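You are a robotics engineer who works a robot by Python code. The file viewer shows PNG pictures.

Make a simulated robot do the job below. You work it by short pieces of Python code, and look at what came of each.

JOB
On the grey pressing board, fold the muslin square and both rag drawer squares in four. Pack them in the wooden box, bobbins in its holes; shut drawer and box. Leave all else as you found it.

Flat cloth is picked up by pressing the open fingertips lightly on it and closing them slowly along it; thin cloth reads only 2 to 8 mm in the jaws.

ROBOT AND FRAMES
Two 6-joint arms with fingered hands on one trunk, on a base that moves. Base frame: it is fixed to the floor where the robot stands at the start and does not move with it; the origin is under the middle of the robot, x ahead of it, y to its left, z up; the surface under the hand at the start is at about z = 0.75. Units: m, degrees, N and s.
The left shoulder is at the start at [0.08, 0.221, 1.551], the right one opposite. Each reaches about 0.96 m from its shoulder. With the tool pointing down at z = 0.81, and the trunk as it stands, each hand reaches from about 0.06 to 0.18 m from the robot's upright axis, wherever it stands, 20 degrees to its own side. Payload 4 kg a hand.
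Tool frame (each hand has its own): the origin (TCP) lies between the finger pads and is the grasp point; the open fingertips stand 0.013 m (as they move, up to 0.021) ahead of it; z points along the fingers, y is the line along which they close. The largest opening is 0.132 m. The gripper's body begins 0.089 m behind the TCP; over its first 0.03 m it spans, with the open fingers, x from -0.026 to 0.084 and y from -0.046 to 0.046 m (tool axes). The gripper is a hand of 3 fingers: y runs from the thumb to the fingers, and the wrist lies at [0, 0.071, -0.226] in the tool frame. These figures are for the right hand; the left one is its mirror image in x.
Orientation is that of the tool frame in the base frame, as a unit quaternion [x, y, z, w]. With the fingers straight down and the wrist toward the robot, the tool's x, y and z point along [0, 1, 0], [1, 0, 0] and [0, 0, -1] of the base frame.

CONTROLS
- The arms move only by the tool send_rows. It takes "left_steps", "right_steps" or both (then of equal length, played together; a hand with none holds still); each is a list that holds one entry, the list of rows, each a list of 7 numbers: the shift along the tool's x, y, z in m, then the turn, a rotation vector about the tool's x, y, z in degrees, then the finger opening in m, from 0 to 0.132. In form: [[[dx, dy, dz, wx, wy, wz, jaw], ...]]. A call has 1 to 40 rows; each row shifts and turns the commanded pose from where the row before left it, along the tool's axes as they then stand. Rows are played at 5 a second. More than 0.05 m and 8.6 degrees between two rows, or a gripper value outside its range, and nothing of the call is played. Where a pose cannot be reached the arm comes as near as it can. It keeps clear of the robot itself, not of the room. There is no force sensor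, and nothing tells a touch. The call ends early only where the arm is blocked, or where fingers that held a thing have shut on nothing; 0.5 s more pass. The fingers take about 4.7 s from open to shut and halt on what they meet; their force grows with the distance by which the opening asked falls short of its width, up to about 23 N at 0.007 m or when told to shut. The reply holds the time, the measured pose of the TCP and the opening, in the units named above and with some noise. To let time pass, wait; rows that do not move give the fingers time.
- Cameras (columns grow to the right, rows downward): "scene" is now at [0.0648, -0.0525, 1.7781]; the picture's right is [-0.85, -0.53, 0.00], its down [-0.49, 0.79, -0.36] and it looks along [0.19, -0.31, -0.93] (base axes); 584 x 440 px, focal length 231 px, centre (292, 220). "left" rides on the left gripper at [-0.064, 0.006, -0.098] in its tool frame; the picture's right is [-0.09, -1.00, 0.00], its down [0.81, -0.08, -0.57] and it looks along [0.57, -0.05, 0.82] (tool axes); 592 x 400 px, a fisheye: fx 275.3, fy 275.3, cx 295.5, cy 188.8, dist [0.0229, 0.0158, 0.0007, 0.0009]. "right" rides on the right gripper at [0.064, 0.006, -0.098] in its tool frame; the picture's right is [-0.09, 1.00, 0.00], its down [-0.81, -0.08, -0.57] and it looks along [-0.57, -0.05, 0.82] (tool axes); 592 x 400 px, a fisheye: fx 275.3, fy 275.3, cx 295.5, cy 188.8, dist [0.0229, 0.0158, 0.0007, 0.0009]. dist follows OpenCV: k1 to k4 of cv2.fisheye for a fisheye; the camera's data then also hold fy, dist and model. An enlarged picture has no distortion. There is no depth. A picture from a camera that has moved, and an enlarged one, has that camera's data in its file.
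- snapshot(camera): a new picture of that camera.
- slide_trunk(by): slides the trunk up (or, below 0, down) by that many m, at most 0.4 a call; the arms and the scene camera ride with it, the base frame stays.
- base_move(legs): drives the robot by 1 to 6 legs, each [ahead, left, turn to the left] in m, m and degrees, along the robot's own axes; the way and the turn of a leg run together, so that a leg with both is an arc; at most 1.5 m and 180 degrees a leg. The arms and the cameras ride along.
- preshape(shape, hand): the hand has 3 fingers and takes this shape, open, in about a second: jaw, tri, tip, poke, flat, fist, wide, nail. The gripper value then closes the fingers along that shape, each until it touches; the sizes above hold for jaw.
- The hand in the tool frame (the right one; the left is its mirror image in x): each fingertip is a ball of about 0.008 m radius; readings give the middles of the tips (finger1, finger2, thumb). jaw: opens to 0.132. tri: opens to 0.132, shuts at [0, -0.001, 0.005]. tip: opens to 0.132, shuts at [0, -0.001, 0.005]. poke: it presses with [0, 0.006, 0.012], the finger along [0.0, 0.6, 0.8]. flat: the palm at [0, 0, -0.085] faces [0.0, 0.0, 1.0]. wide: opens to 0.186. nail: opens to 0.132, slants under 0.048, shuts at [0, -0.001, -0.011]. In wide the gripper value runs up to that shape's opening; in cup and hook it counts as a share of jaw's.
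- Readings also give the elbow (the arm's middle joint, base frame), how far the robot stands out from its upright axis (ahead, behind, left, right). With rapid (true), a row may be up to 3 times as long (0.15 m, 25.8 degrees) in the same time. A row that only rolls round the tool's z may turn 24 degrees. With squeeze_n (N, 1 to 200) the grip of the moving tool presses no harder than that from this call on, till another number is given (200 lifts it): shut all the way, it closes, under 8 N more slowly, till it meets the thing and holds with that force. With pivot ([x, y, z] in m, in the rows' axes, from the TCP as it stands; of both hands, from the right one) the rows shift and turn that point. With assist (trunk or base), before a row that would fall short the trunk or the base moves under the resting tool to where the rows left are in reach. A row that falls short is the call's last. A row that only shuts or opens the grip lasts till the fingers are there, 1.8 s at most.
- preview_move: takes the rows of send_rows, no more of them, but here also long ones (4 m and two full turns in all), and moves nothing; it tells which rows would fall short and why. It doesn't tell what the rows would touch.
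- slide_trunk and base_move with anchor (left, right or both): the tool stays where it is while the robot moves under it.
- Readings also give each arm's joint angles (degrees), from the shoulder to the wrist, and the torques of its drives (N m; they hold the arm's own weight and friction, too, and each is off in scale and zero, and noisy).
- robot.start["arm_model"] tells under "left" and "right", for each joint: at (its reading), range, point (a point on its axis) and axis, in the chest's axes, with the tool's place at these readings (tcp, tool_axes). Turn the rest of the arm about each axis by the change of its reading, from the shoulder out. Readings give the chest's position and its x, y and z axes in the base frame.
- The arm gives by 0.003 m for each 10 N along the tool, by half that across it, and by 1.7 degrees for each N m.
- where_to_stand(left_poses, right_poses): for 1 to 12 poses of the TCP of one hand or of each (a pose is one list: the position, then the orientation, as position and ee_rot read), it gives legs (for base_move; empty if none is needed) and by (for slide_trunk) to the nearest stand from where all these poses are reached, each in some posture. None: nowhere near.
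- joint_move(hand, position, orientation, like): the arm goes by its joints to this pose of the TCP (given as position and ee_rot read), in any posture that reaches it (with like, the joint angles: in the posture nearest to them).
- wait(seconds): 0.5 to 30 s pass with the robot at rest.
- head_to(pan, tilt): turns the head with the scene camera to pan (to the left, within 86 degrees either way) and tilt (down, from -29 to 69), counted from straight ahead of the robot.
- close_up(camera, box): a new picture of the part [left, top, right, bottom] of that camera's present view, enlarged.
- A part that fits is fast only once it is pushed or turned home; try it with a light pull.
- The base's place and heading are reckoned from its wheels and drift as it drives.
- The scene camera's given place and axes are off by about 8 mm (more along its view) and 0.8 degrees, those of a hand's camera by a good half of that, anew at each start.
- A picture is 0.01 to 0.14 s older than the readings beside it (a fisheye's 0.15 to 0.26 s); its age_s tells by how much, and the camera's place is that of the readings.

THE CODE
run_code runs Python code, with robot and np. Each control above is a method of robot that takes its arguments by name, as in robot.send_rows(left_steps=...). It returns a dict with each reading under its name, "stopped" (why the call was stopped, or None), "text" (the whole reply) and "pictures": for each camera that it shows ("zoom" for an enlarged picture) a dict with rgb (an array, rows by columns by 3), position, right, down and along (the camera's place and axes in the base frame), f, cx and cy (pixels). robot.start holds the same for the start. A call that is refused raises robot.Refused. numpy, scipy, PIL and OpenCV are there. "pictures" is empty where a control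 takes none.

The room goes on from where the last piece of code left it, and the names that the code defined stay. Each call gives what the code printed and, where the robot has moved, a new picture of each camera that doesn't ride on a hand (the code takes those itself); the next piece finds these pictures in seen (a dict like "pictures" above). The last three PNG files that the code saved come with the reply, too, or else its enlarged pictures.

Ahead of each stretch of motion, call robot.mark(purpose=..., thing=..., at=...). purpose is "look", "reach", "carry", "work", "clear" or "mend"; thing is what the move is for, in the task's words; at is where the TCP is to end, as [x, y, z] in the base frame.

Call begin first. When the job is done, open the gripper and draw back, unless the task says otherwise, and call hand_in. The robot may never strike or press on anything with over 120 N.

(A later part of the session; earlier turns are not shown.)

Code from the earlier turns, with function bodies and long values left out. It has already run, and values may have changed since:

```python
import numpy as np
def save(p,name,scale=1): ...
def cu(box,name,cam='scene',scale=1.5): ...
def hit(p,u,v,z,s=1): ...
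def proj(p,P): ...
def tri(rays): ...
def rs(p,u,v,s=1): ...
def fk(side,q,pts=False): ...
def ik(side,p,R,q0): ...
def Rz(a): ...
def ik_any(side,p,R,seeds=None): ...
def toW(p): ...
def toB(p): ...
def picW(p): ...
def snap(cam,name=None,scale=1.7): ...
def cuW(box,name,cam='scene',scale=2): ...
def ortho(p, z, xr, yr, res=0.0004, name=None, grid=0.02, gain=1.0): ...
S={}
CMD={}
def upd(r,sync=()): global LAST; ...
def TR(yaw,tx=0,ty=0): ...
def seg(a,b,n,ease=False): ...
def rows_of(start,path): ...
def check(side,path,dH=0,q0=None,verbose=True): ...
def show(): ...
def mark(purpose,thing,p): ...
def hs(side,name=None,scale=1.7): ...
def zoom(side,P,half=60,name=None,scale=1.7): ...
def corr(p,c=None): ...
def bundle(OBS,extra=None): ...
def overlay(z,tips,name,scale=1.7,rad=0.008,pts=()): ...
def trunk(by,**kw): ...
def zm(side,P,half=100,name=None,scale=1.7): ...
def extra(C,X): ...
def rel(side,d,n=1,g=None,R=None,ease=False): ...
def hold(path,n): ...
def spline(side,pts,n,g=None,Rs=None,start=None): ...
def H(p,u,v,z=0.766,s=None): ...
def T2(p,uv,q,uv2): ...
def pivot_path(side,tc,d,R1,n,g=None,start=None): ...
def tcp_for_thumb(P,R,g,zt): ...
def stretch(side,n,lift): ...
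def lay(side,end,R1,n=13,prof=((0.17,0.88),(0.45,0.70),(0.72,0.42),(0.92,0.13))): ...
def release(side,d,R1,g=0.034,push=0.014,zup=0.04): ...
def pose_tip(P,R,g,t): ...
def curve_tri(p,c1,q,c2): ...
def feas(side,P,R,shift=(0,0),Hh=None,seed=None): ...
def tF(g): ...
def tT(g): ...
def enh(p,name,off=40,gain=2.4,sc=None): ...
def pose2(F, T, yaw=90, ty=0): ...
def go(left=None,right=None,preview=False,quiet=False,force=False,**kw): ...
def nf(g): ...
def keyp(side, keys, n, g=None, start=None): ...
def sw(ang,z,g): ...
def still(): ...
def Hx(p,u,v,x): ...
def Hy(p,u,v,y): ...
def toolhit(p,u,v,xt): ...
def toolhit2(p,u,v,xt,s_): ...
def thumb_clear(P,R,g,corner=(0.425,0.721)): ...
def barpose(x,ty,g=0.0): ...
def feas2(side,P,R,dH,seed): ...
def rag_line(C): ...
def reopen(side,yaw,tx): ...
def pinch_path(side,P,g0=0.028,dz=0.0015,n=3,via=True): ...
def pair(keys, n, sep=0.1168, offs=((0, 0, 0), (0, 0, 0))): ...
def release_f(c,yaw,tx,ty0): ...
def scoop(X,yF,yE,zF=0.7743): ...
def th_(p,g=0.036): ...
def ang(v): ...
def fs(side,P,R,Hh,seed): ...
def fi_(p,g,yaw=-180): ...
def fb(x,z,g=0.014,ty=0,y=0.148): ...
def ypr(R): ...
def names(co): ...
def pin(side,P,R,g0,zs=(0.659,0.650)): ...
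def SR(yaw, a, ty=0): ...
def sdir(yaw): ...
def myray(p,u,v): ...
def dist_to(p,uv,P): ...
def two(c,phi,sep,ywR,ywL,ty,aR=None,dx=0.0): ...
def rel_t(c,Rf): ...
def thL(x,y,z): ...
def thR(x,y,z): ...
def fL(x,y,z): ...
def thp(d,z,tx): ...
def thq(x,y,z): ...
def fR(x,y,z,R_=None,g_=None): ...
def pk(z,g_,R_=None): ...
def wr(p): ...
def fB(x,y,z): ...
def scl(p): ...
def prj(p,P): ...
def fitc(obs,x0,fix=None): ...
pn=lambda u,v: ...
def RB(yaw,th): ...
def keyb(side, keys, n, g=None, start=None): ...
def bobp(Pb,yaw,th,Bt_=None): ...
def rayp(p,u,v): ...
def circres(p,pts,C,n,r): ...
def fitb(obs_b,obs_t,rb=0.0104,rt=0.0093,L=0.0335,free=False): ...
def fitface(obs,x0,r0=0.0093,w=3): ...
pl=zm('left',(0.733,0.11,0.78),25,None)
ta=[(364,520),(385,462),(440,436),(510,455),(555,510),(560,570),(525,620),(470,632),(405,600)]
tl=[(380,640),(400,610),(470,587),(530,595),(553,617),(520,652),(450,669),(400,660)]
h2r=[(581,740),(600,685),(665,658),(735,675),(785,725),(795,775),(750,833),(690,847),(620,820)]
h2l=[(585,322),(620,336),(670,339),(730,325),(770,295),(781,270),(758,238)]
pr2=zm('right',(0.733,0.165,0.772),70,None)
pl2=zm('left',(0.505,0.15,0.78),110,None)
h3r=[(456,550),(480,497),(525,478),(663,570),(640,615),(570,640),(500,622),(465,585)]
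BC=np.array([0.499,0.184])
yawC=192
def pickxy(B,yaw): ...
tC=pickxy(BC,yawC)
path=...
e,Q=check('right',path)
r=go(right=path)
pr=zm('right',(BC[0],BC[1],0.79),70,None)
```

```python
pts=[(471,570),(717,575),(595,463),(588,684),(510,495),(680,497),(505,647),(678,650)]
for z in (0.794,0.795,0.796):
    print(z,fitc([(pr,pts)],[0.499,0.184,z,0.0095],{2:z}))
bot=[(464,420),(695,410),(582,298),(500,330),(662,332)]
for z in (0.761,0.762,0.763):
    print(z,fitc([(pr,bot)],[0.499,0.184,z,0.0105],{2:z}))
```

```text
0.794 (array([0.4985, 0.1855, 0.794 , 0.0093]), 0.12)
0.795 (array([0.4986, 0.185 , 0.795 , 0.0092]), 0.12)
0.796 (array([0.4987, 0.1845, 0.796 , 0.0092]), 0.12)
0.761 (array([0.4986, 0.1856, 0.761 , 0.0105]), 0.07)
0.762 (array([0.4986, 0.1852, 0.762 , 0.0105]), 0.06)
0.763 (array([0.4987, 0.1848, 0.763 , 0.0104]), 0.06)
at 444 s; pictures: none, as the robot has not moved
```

```python
c=CMD['right']
path=seg(c,(np.array([0.4993,0.1851,0.7960]),c[1],0.026),3,True)
path+=[(path[-1][0],c[1],0.026),(path[-1][0],c[1],0.0)]
r=go(right=path,squeeze_n=6)
still()
pr=zm('right',(0.4986,0.185,0.785),70,None); enh(pr,'a.png',10,1.5)
```

```text
t 445.8
left p [0.4792 0.3183 0.8739] d(mm) [-0.8 -1.7 -1.1] rot [-0.1  0.1 -0. ] g 0.035 tips [[-0.012, 0.0261, 0.0054], [0.0114, 0.0263, 0.0048], [-0.0001, -0.0271, 0.0038]]
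right p [0.5005 0.1853 0.7966] d(mm) [1.2 0.2 0.6] rot [-0.1  0.1 -0. ] g 0.0104 tips [[0.0117, 0.0142, 0.0054], [-0.0122, 0.014, 0.0049], [0.0006, -0.0149, 0.0039]]
at 446 s; pictures: scene, a.png
```

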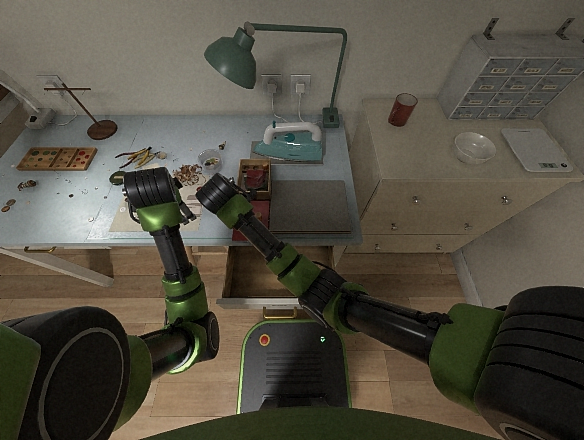

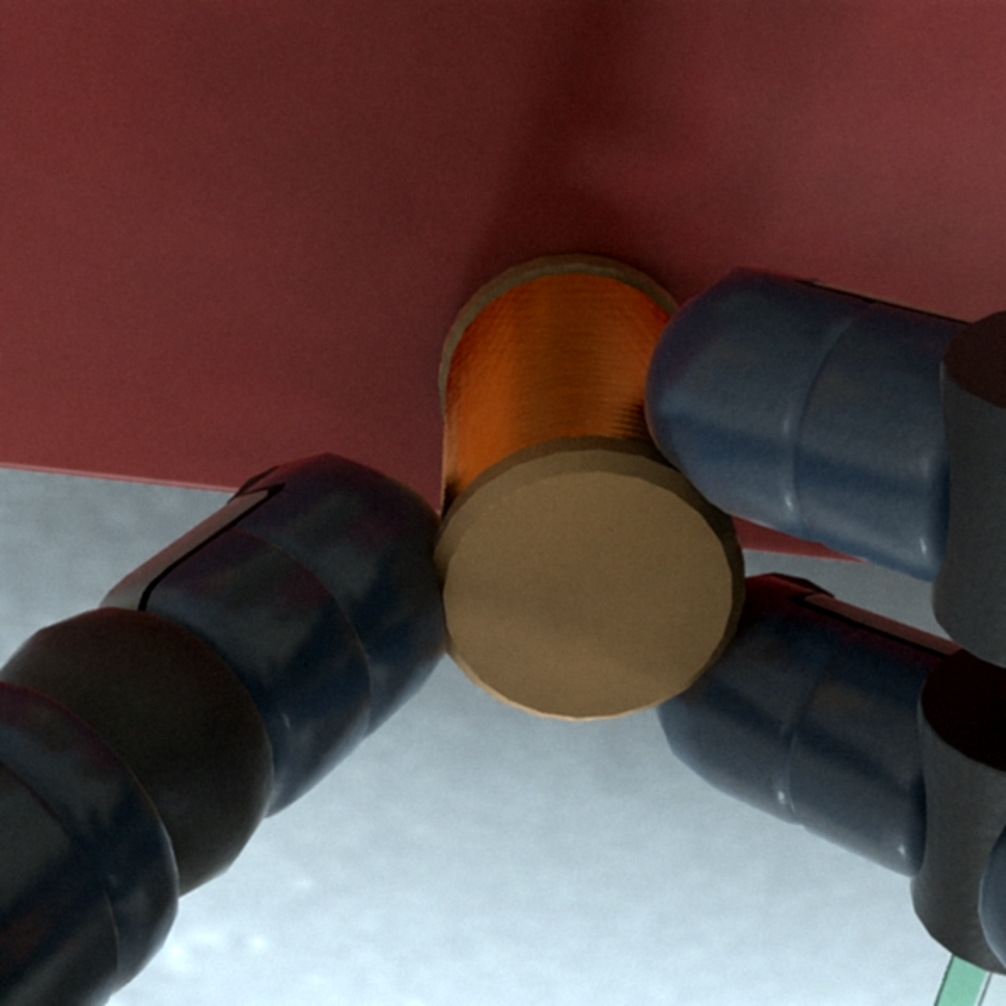

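```python
tr_=[(444,590),(733,595),(590,471),(583,715),(490,505),(690,510),(485,675),(690,680)]
br=[(438,380),(575,254),(480,288),(665,287),(525,262),(625,265),(450,325)]
Rr=S['right']['R']; Pr=S['right']['p']
Cb,nb=fitb([(pr,br)],[(pr,tr_)])
# flange centre in the tool frame, 1 mm nearer along the camera ray (as both cameras gave for bobbin A)
Ft=Rr.T@(Cb-Pr); print(Ft)
```

```text
flange c [0.4998 0.1852 0.7615] tool [-0.0001  0.0007  0.0351] tilt in hand [-0.  -0.6] r 0.0104 axis [ 0.009  0.001 -1.   ] rms 0.13
[-0.0001  0.0007  0.0351]
at 446 s; pictures: none, as the robot has not moved
```

```python
Ft=np.array([0.0002,0.001,0.0330]); dofs=np.array([0.0012,0,-0.0004])
def fl(Pf,yaw,th): return bobp(Pf,yaw,th,Ft)-dofs
H3=np.array([0.7358,0.1753,0.7685])
keys=[(None,yawC,0),((0.501,0.185,0.822),yawC,0),((0.54,0.182,0.850),193,2),(fl((0.68,0.173,0.819),197,14),197,14),(fl((0.729,0.1735,0.803),199,20),199,20),(fl((0.7345,0.1748,0.7775),199,20),199,20)]
path=keyb('right',keys,17)
check('right',path)
for P,R,g in path: print(P.round(4),(P+R@Ft).round(4))
mark('carry','bobbin',fl(H3,199,20))
r=go(right=path)
still()
pr=zm('right',(0.735,0.175,0.775),50,None); enh(pr,'a.png',5,2.4)
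pl=zm('left',(0.735,0.16,0.78),25,None); enh(pl,'b.png',5,2.0)
```

```text
right ik err 0.0000 min [ -48.   26.    0.   60.  -23.  -84. -159.] max [ -34.   40.    0.   91.  -19.  -42. -147.] end [ -34.   40.    0.   60.  -20.  -42. -157.]
[0.4996 0.1851 0.8073] [0.4987 0.1847 0.7743]
[0.5007 0.185  0.8195] [0.4997 0.1846 0.7865]
[0.5055 0.1847 0.831 ] [0.5047 0.1843 0.798 ]
[0.5199 0.1836 0.843 ] [0.5195 0.1833 0.81  ]
[0.5385 0.1821 0.8499] [0.5386 0.1819 0.8169]
[0.5562 0.1806 0.8505] [0.557  0.1806 0.8175]
[0.5759 0.1787 0.8509] [0.5775 0.1789 0.8179]
[0.5969 0.1766 0.8512] [0.5995 0.1771 0.8183]
[0.6185 0.1746 0.8514] [0.6222 0.1754 0.8187]
[0.6397 0.1728 0.8516] [0.6446 0.174  0.819 ]
[0.6597 0.1716 0.8517] [0.6657 0.1732 0.8192]
[0.6782 0.171  0.8513] [0.6853 0.173  0.8192]
[0.6973 0.1706 0.8472] [0.7058 0.1732 0.8154]
[0.7119 0.1704 0.8404] [0.7215 0.1734 0.8089]
[0.719  0.1704 0.8328] [0.7288 0.1735 0.8015]
[0.7223 0.1709 0.8211] [0.7322 0.1741 0.7898]
[0.7235 0.1716 0.8093] [0.7333 0.1748 0.7779]
t 449.7
left p [0.4792 0.3183 0.8739] d(mm) [-0.8 -1.7 -1.1] rot [-0.1 -0.1 -0. ] g 0.035 tips [[-0.012, 0.0261, 0.0054], [0.0114, 0.0263, 0.0048], [-0.0001, -0.0271, 0.0038]]
right p [0.7246 0.1717 0.809 ] d(mm) [ 1.1  0.  -0.3] rot [-0.1  0.2 -0.1] g 0.0109 tips [[0.0117, 0.0142, 0.0054], [-0.0122, 0.014, 0.0049], [0.0006, -0.0149, 0.0039]]
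at 450 s; pictures: scene, a.png, b.png
```

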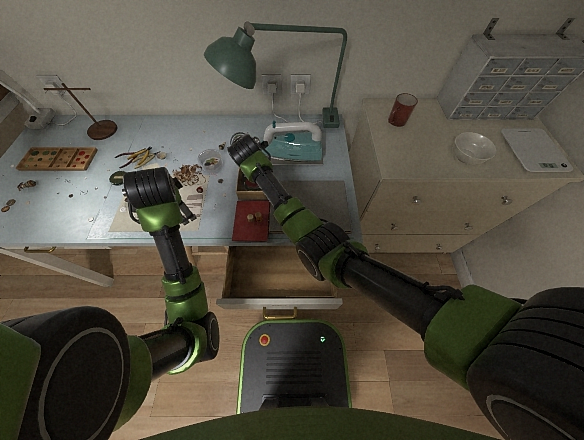

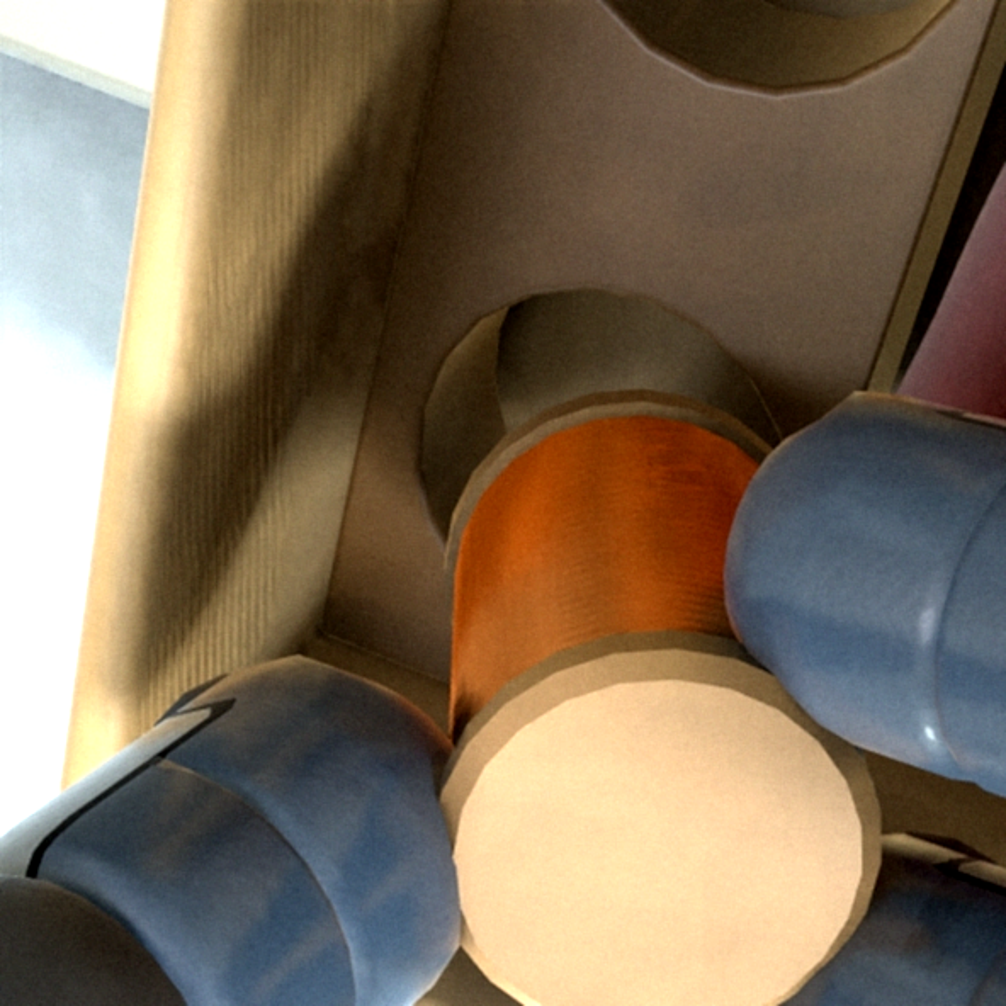

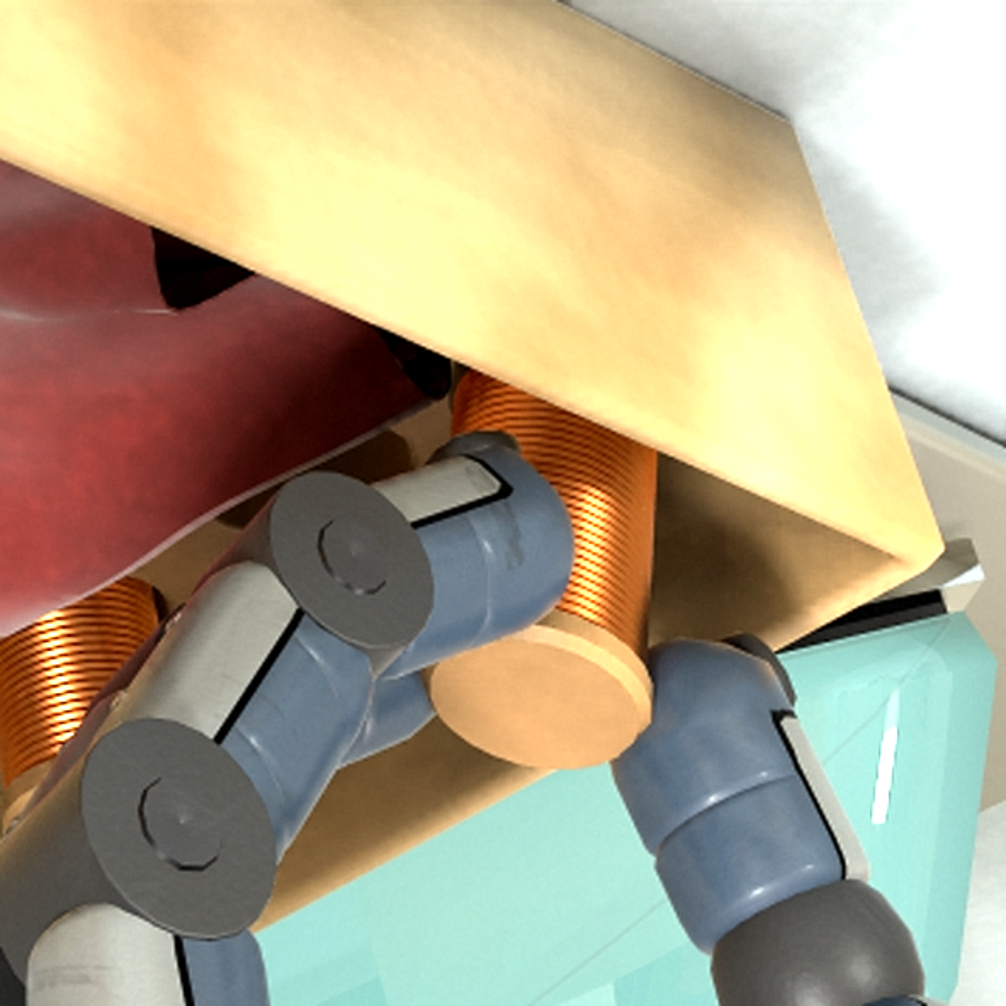

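```python
hr=[(440,535),(420,460),(430,395),(462,340),(520,300),(590,289),(650,298),(705,330),(755,385),(778,435)]
for z in (0.7675,0.7685,0.7695): print('R',fitc([(pr,hr)],[0.735,0.175,z,0.0115],{2:z}))
br=[(445,555),(455,505),(490,450),(550,408),(630,390),(690,398),(735,417),(772,447)]
tr_=[(455,865),(470,795),(520,733),(590,692),(675,680),(750,698),(820,745),(858,815),(855,905),(465,930)]
tl=[(432,690),(455,655),(540,630),(600,655),(635,695),(635,735),(590,767),(520,762),(460,730)]
Rr=S['right']['R']; Pr=S['right']['p']; print(Pr)
fitb([(pr,br)],[(pr,tr_)]); Cb,nb=fitb([(pr,br)],[(pr,tr_),(pl,tl)])
```

```text
R (array([0.7389, 0.1763, 0.7675, 0.0116]), 0.12)
R (array([0.7387, 0.1758, 0.7685, 0.0115]), 0.12)
R (array([0.7385, 0.1752, 0.7695, 0.0114]), 0.11)
[0.7246 0.1717 0.809 ]
flange c [0.734  0.1754 0.7775] tool [-0.0005  0.0011  0.0331] tilt in hand [-1.9 -0.7] r 0.0104 axis [ 0.319  0.144 -0.937] rms 0.05
flange c [0.734  0.1749 0.7782] tool [-0.      0.0011  0.0323] tilt in hand [-1.5 -1.2] r 0.0105 axis [ 0.331  0.14  -0.933] rms 0.4
at 450 s; pictures: none, as the robot has not moved
```

```python
c=CMD['right']
path=[(c[0]+[0.003,0.0003,-0.003],c[1],0.0),(c[0]+[0.0039,0.0003,-0.0066],c[1],0.0),(c[0]+[0.0039,0.0003,-0.009],c[1],0.0)]
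r=go(right=path)
still()
pr=zm('right',(0.738,0.175,0.773),50,None); enh(pr,'a.png',5,2.6)
pl=zm('left',(0.735,0.16,0.78),25,None); enh(pl,'b.png',5,2.0)
```

```text
t 450.8
left p [0.4792 0.3183 0.8739] d(mm) [-0.8 -1.7 -1.1] rot [-0.1 -0.1 -0. ] g 0.035 tips [[-0.012, 0.0261, 0.0054], [0.0114, 0.0263, 0.0048], [-0.0001, -0.0271, 0.0038]]
right p [0.7289 0.1719 0.7995] d(mm) [ 1.5  0.  -0.8] rot [-0.1  0.2 -0.1] g 0.0109 tips [[0.0117, 0.0142, 0.0054], [-0.0122, 0.014, 0.0049], [0.0006, -0.0149, 0.0039]]
at 451 s; pictures: scene, a.png, b.png
```

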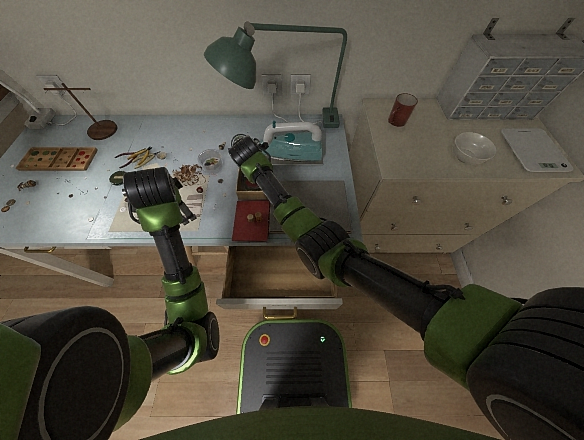

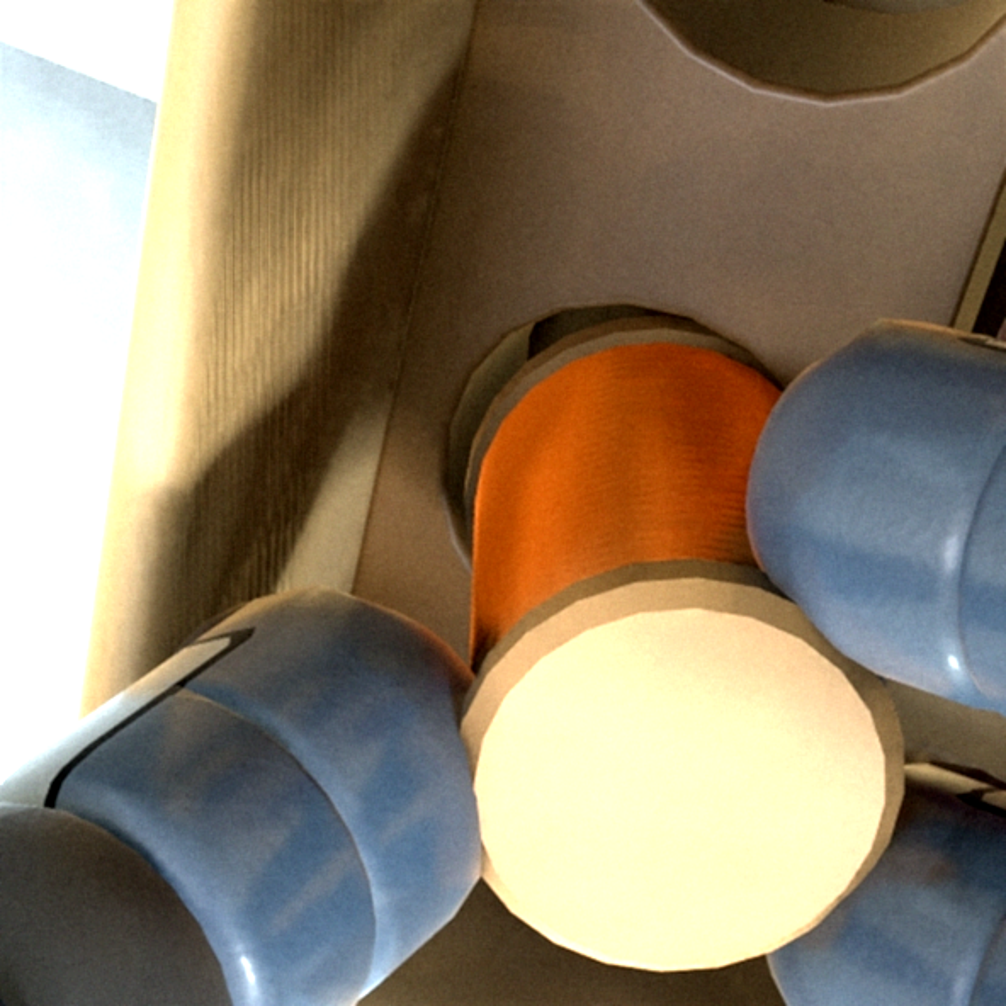

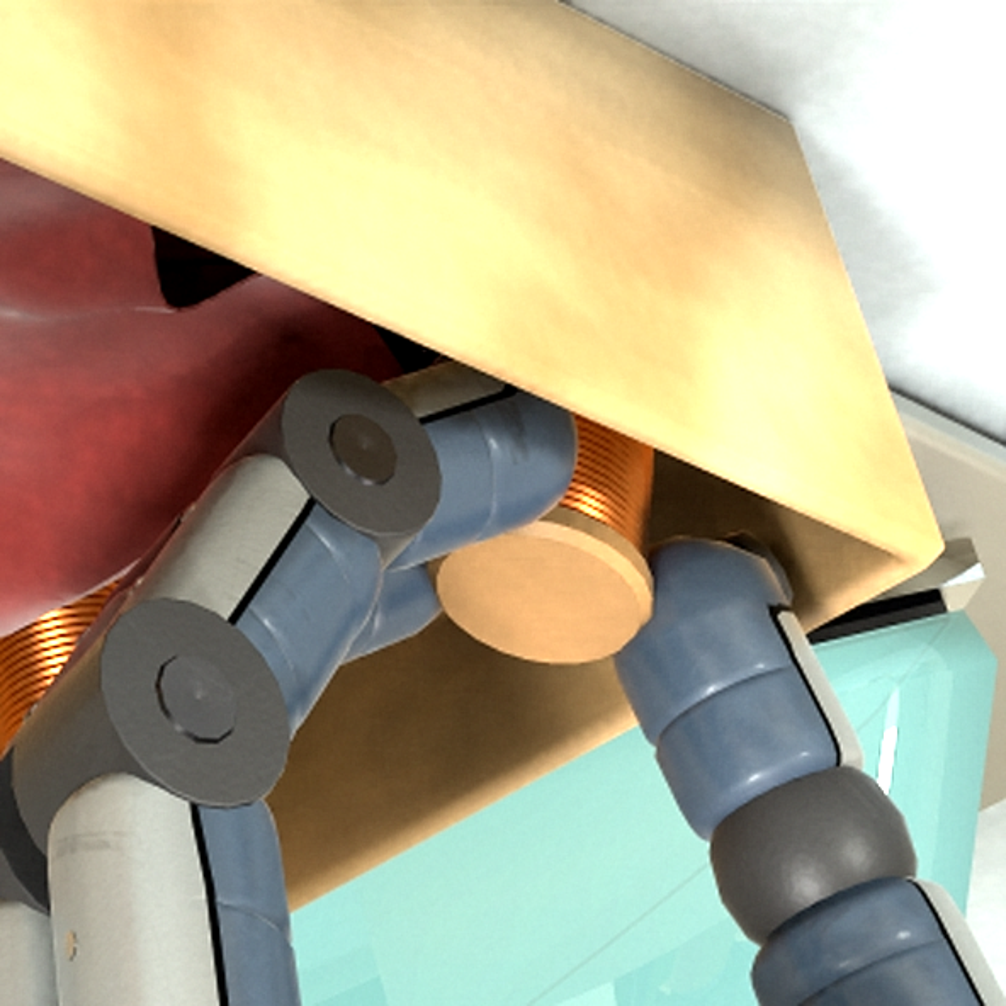

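```python
c=CMD['right']
mark('clear','bobbin',c[0]+np.array([-0.012,-0.004,0.035]))
path=[(c[0],c[1],0.0165),(c[0]+[0,0,0.001],c[1],0.0195),(c[0]+[0,0,0.003],c[1],0.020)]
path+=keyb('right',[(None,199,20),(c[0]+[-0.0005,-0.0002,0.012],199,20),(c[0]+[-0.012,-0.004,0.035],197,17)],4,g=0.024,start=path[-1])
r=go(right=path)
still()
pr=zm('right',(0.736,0.15,0.778),90,None); enh(pr,'a.png',5,2.2)
pl=zm('left',(0.735,0.14,0.78),30,None); enh(pl,'b.png',5,2.0)
```

```text
t 453.3
left p [0.4791 0.3183 0.8739] d(mm) [-0.9 -1.7 -1.1] rot [-0.1  0.1 -0. ] g 0.035 tips [[-0.012, 0.0261, 0.0054], [0.0114, 0.0263, 0.0048], [-0.0001, -0.0271, 0.0038]]
right p [0.7165 0.1673 0.8341] d(mm) [ 1.1 -0.6 -1.2] rot [-0.3  0.2 -0.1] g 0.0227 tips [[0.0117, 0.0204, 0.0043], [-0.0118, 0.0212, 0.0052], [0.0001, -0.0205, 0.0046]]
at 453 s; pictures: scene, a.png, b.png
```

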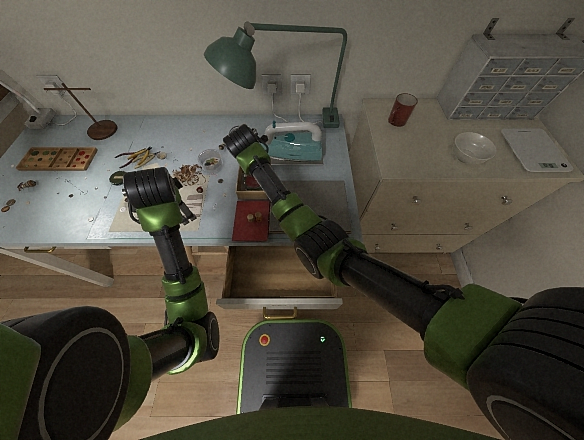

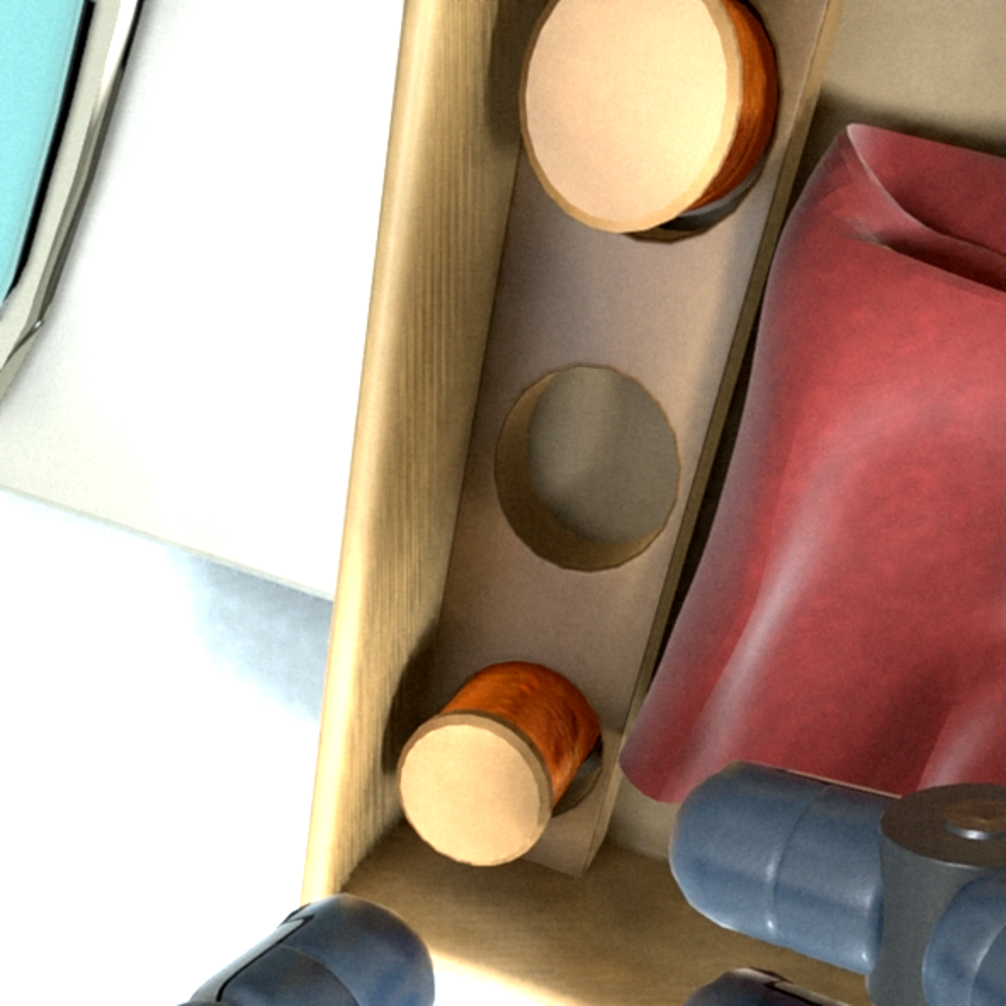

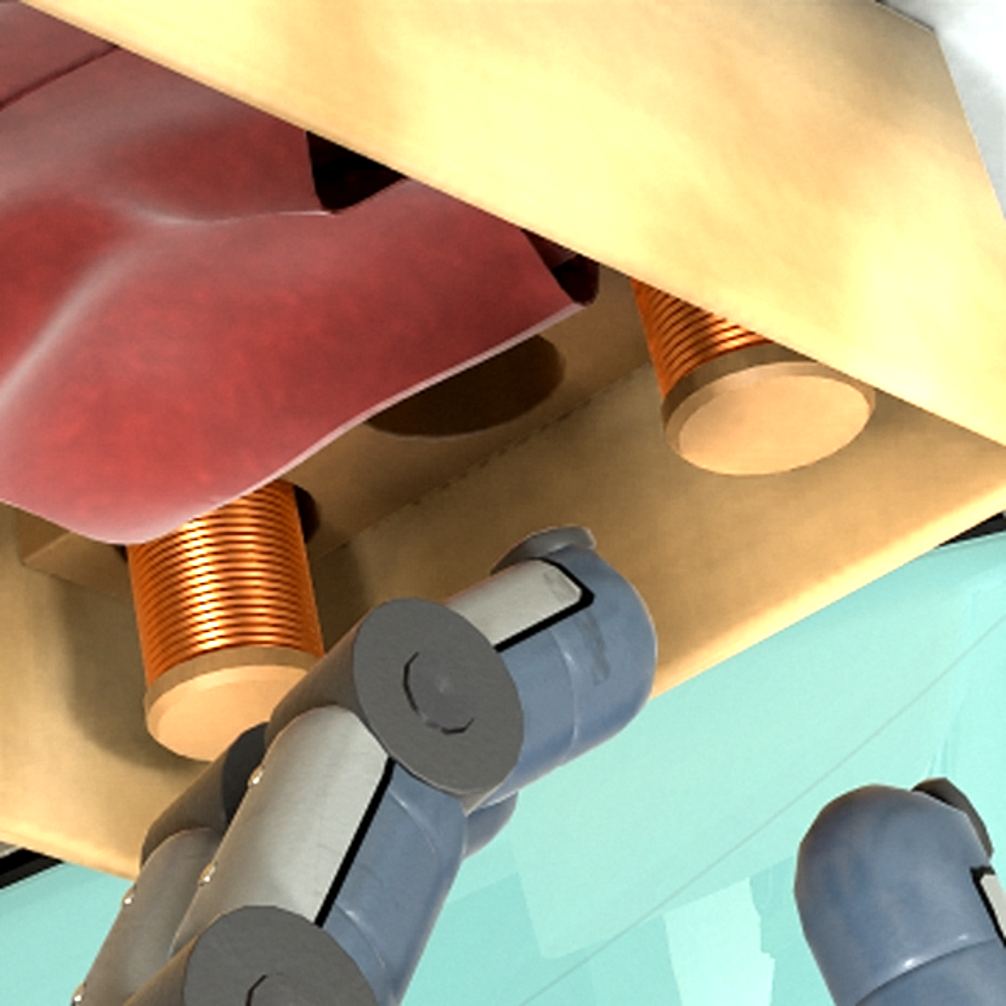

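```python
tc=[(402,785),(420,740),(465,724),(515,750),(538,795),(530,840),(485,863),(430,840)]
tl=[(680,437),(700,400),(780,368),(850,380),(868,410),(820,455),(750,474),(700,464)]
print('C',fitc([(pr,tc),(pl,tl)],[0.738,0.175,0.789,0.0093]))
h2r=[(495,465),(515,400),(580,365),(640,385),(680,460),(660,535),(590,571),(525,540)]
h2l=[(370,421),(410,434),(460,436),(520,418),(555,393),(566,365),(545,335)]
print('H2',fitc([(pr,h2r),(pl,h2l)],[0.735,0.138,0.769,0.0115]), fitc([(pr,h2r)],[0.735,0.138,0.769,0.0115],{2:0.7685}))
BB=np.array([0.510,0.1132]); yawB=178
tB=pickxy(BB,yawB); print(tB)
path=keyb('right',[(None,197,17),((0.66,0.155,0.848),192,11),((0.56,0.123,0.845),182,3),((tB[0]+0.004,tB[1]+0.001,0.829),yawB,0),((tB[0],tB[1],0.818),yawB,0)],11,g=0.029)
mark('reach','bobbin',(tB[0],tB[1],0.796))
r=go(right=path)
still()
pr=zm('right',(BB[0],BB[1],0.79),70,None); enh(pr,'a.png',10,1.5)
```

```text
C (array([0.7399, 0.1745, 0.7892, 0.0096]), 0.41)
H2 (array([0.7383, 0.1387, 0.7687, 0.0119]), 0.55) (array([0.7378, 0.1382, 0.7685, 0.0117]), 0.11)
[0.5107 0.1131]
t 456.0
left p [0.4791 0.3182 0.874 ] d(mm) [-0.9 -1.8 -1. ] rot [-0.1 -0.1 -0. ] g 0.035 tips [[-0.012, 0.0261, 0.0054], [0.0114, 0.0263, 0.0048], [-0.0001, -0.0271, 0.0038]]
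right p [0.5114 0.1136 0.8184] d(mm) [0.7 0.5 0.4] rot [ 0.   0.  -0.2] g 0.0274 tips [[0.0119, 0.0229, 0.0055], [-0.012, 0.0216, 0.0051], [-0.0002, -0.0241, 0.0049]]
at 456 s; pictures: scene, a.png
```

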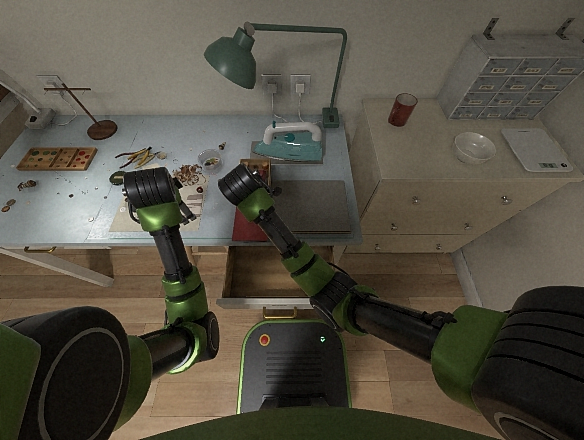

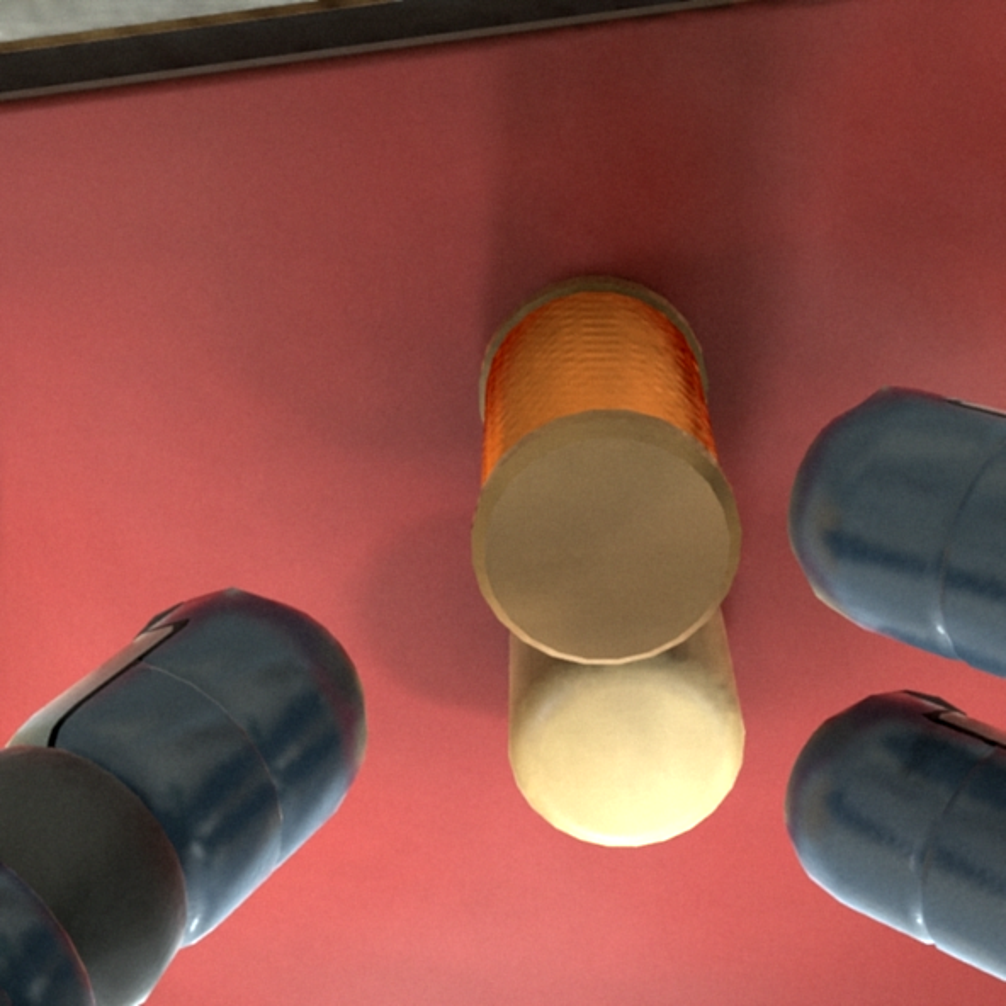

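```python
pts=[(484,545),(730,545),(607,437),(603,659),(522,468),(692,470),(520,620),(690,622)]
v,_=fitc([(pr,pts)],[0.51,0.113,0.794,0.0095],{2:0.794}); print(v)
print(fitc([(pr,[(479,395),(707,385),(595,277),(515,310),(675,310)])],[0.51,0.113,0.761,0.0105],{2:0.7615}))
print('knob',fitc([(pr,[(509,745),(744,740),(625,847),(545,820),(712,812)])],[0.51,0.14,0.778,0.011],{2:0.778}))
c=CMD['right']; dd=S['right']['p']-c[0]
t=v[:2]-0.002*c[1][:2,1]-dd[:2]+np.array([0,-0.0002]); print(t,c[0])
assert np.linalg.norm(t-c[0][:2])<0.003
path=seg(c,(np.array([t[0],t[1],0.7960]),c[1],0.026),3,True)
path+=[(path[-1][0],c[1],0.026),(path[-1][0],c[1],0.0)]
r=go(right=path,squeeze_n=6)
still()
pr=zm('right',(v[0],v[1],0.785),70,None); enh(pr,'a.png',10,1.5)
```

```text
[0.5086 0.1125 0.794  0.0092]
(array([0.5087, 0.1126, 0.7615, 0.0103]), 0.05)
knob (array([0.5092, 0.141 , 0.778 , 0.0108]), 0.06)
[0.5099 0.1117] [0.5107 0.1131 0.818 ]
t 458.2
left p [0.4791 0.3183 0.8739] d(mm) [-0.9 -1.7 -1.1] rot [-0.1 -0.1 -0. ] g 0.035 tips [[-0.012, 0.0261, 0.0054], [0.0114, 0.0263, 0.0048], [-0.0001, -0.0271, 0.0038]]
right p [0.511  0.1119 0.7962] d(mm) [1.1 0.2 0.2] rot [-0.   0.2 -0.2] g 0.0109 tips [[0.0118, 0.0151, 0.0055], [-0.0114, 0.0162, 0.006], [-0.0001, -0.0141, 0.0045]]
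at 458 s; pictures: scene, a.png
```

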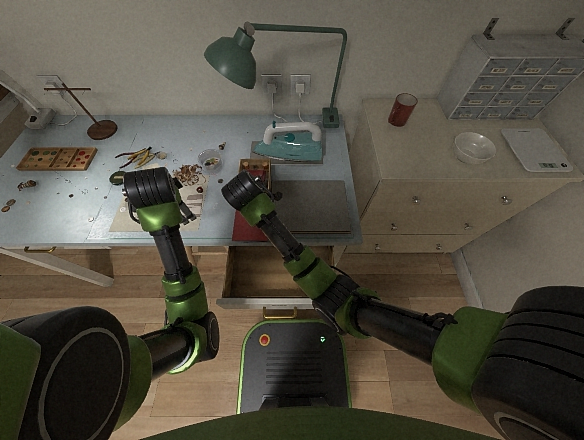

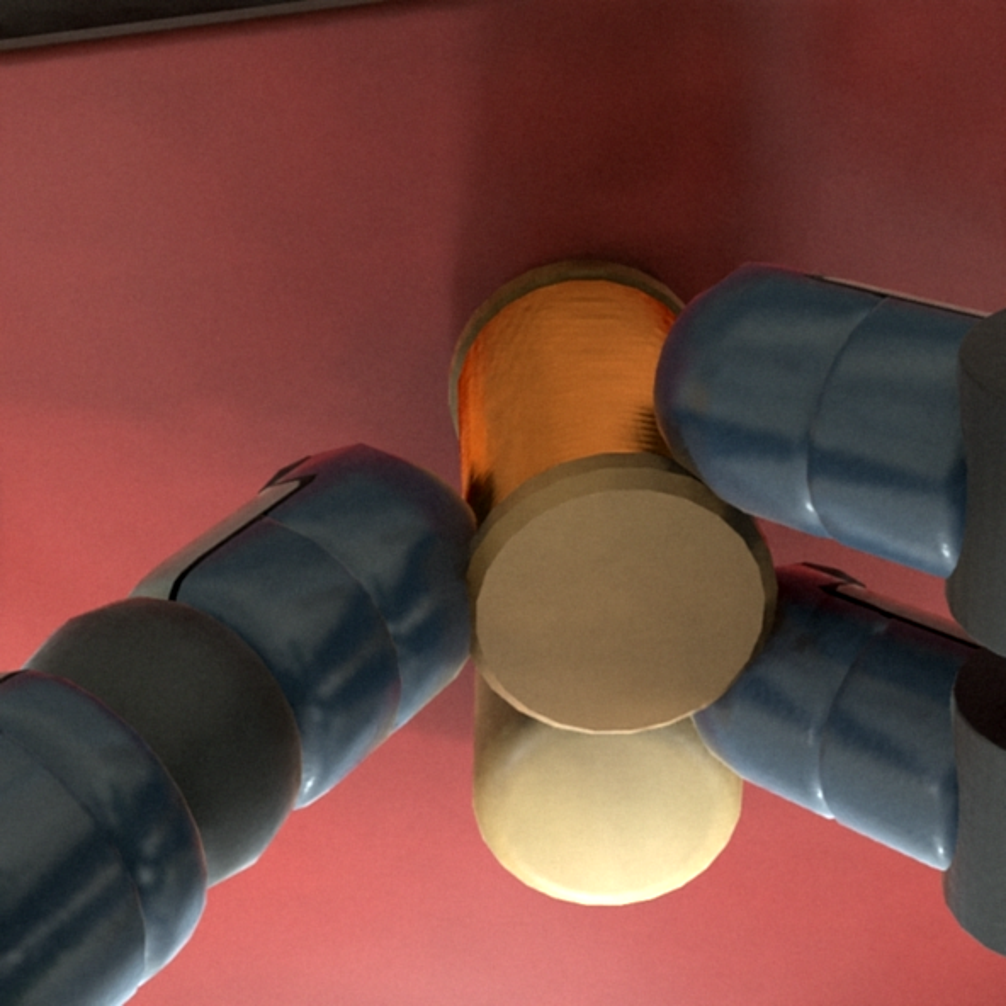

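```python
tr_=[(477,610),(765,605),(622,488),(620,730),(520,525),(725,523),(520,695),(722,692)]
br=[(448,385),(585,260),(490,296),(675,293),(535,270),(635,270),(460,335)]
Rr=S['right']['R']; Pr=S['right']['p']
Cb,nb=fitb([(pr,br)],[(pr,tr_)])
tl_=np.degrees((Rr.T@nb)[1]); thB=20.5+tl_*0.7; print(tl_,thB)
Ft=np.array([0.0,(Rr.T@(Cb-Pr))[1],0.0322])
H2=np.array([0.7375,0.1384,0.7685])
keys=[(None,yawB,0),((0.512,0.1115,0.822),yawB,0),((0.55,0.116,0.850),178,2),(fl((0.68,0.134,0.819),180,13),180,13),(fl((0.730,0.1378,0.803),180,thB),180,thB),(fl((0.7358,0.1384,0.7775),180,thB),180,thB)]
path=keyb('right',keys,16)
check('right',path)
mark('carry','bobbin',fl(H2,180,thB))
r=go(right=path)
still()
pr=zm('right',(0.737,0.138,0.775),50,None); enh(pr,'a.png',5,2.4)
pl=zm('left',(0.735,0.138,0.78),22,None); enh(pl,'b.png',5,2.0)
```

```text
flange c [0.5092 0.1125 0.7627] tool [-0.0005  0.0017  0.0335] tilt in hand [ 0.7 -2.9] r 0.0104 axis [ 0.046 -0.014 -0.999] rms 0.11
-2.8474150950846386 18.506809433440754
right ik err 0.0000 min [ -43.   21.    0.   57.  -39.  -90. -144.] max [ -36.   41.    0.   98.  -27.  -53. -134.] end [ -36.   41.    0.   57.  -39.  -53. -134.]
t 461.9
left p [0.4792 0.3183 0.8739] d(mm) [-0.8 -1.7 -1.1] rot [-0.1 -0.1 -0. ] g 0.035 tips [[-0.012, 0.0261, 0.0054], [0.0114, 0.0263, 0.0048], [-0.0001, -0.0271, 0.0038]]
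right p [0.7273 0.1383 0.8085] d(mm) [ 1.3 -0.1 -0.5] rot [-0.   0.1 -0.3] g 0.0115 tips [[0.0121, 0.0142, 0.0056], [-0.0122, 0.0159, 0.0055], [-0.0001, -0.0141, 0.0045]]
at 462 s; pictures: scene, a.png, b.png
```

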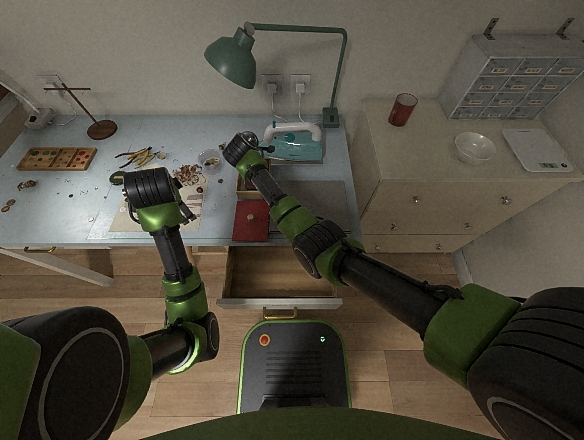

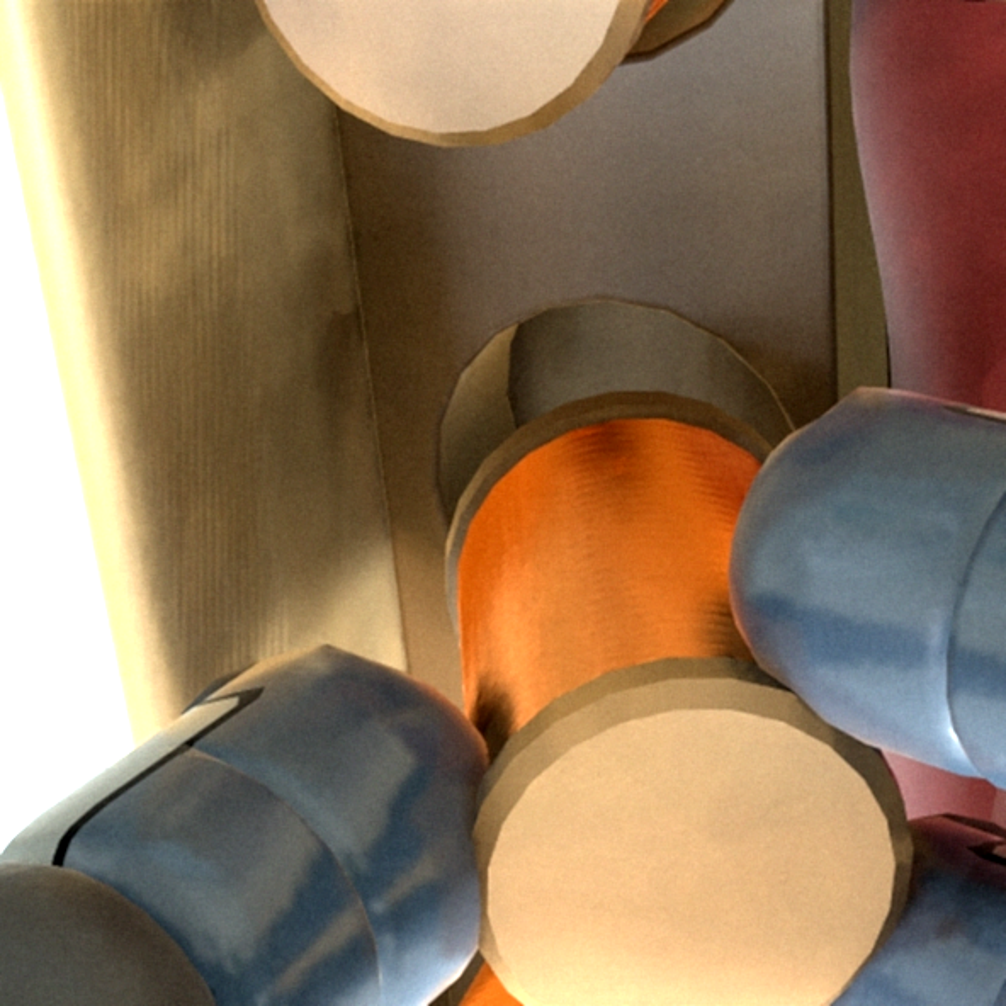

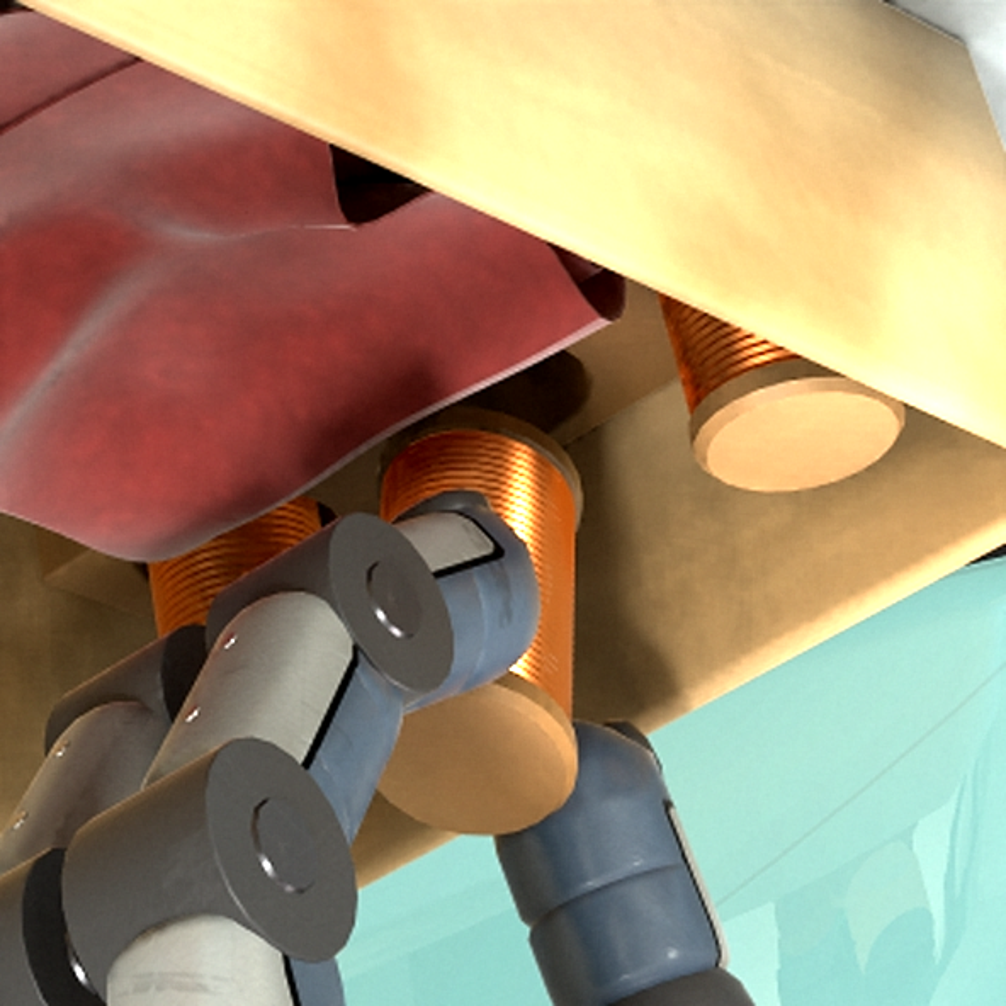

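```python
hr=[(447,520),(437,460),(455,385),(490,340),(545,308),(605,298),(670,310),(725,342),(770,385),(793,428)]
hl=[(592,385),(580,362),(566,351),(580,412),(555,432),(392,440)]
for z in (0.7675,0.7685,0.7695): print('R',fitc([(pr,hr)],[0.735,0.138,z,0.0115],{2:z}))
print('J',fitc([(pr,hr),(pl,hl[:5])],[0.735,0.138,0.768,0.0115]))
br=[(445,565),(455,510),(490,455),(550,412),(630,391),(690,398),(735,417),(772,447)]
bl=[(378,475),(392,443),(430,415),(480,407),(535,425),(570,457),(584,495)]
tr_=[(486,890),(500,825),(550,762),(620,720),(705,708),(780,723),(850,770),(890,840),(888,920),(495,950)]
Rr=S['right']['R']; Pr=S['right']['p']; print(Pr)
fitb([(pr,br)],[(pr,tr_)]); Cb,nb=fitb([(pr,br),(pl,bl)],[(pr,tr_)])
```

```text
R (array([0.7395, 0.1384, 0.7675, 0.0115]), 0.06)
R (array([0.7392, 0.138 , 0.7685, 0.0114]), 0.06)
R (array([0.7388, 0.1375, 0.7695, 0.0113]), 0.06)
J (array([0.739 , 0.1384, 0.7688, 0.0118]), 0.2)
[0.7273 0.1383 0.8085]
flange c [0.7359 0.1386 0.7775] tool [-0.0004  0.0017  0.0321] tilt in hand [-0.  -2.8] r 0.0104 axis [ 0.362 -0.002 -0.932] rms 0.06
flange c [0.7358 0.1384 0.7786] tool [-0.0001  0.0014  0.031 ] tilt in hand [-0.5 -3.2] r 0.0104 axis [ 0.368  0.006 -0.93 ] rms 0.19
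at 462 s; pictures: none, as the robot has not moved
```

```python
c=CMD['right']
path=[(c[0]+[0.0018,-0.0002,-0.003],c[1],0.0),(c[0]+[0.0023,-0.0002,-0.0064],c[1],0.0),(c[0]+[0.0023,-0.0002,-0.0088],c[1],0.0)]
r=go(right=path)
still()
pr=zm('right',(0.738,0.138,0.773),50,None); enh(pr,'a.png',5,2.6)
pl=zm('left',(0.735,0.138,0.78),22,None); enh(pl,'b.png',5,2.0)
```

```text
t 462.9
left p [0.4791 0.3183 0.874 ] d(mm) [-0.9 -1.7 -1. ] rot [-0.1 -0.1 -0. ] g 0.035 tips [[-0.012, 0.0261, 0.0054], [0.0114, 0.0263, 0.0048], [-0.0001, -0.0271, 0.0038]]
right p [0.7301 0.138  0.8001] d(mm) [ 1.8 -0.2 -0.1] rot [-0.  -0.  -0.3] g 0.0115 tips [[0.0121, 0.0142, 0.0056], [-0.0122, 0.0159, 0.0055], [-0.0001, -0.0141, 0.0045]]
at 463 s; pictures: scene, a.png, b.png
```

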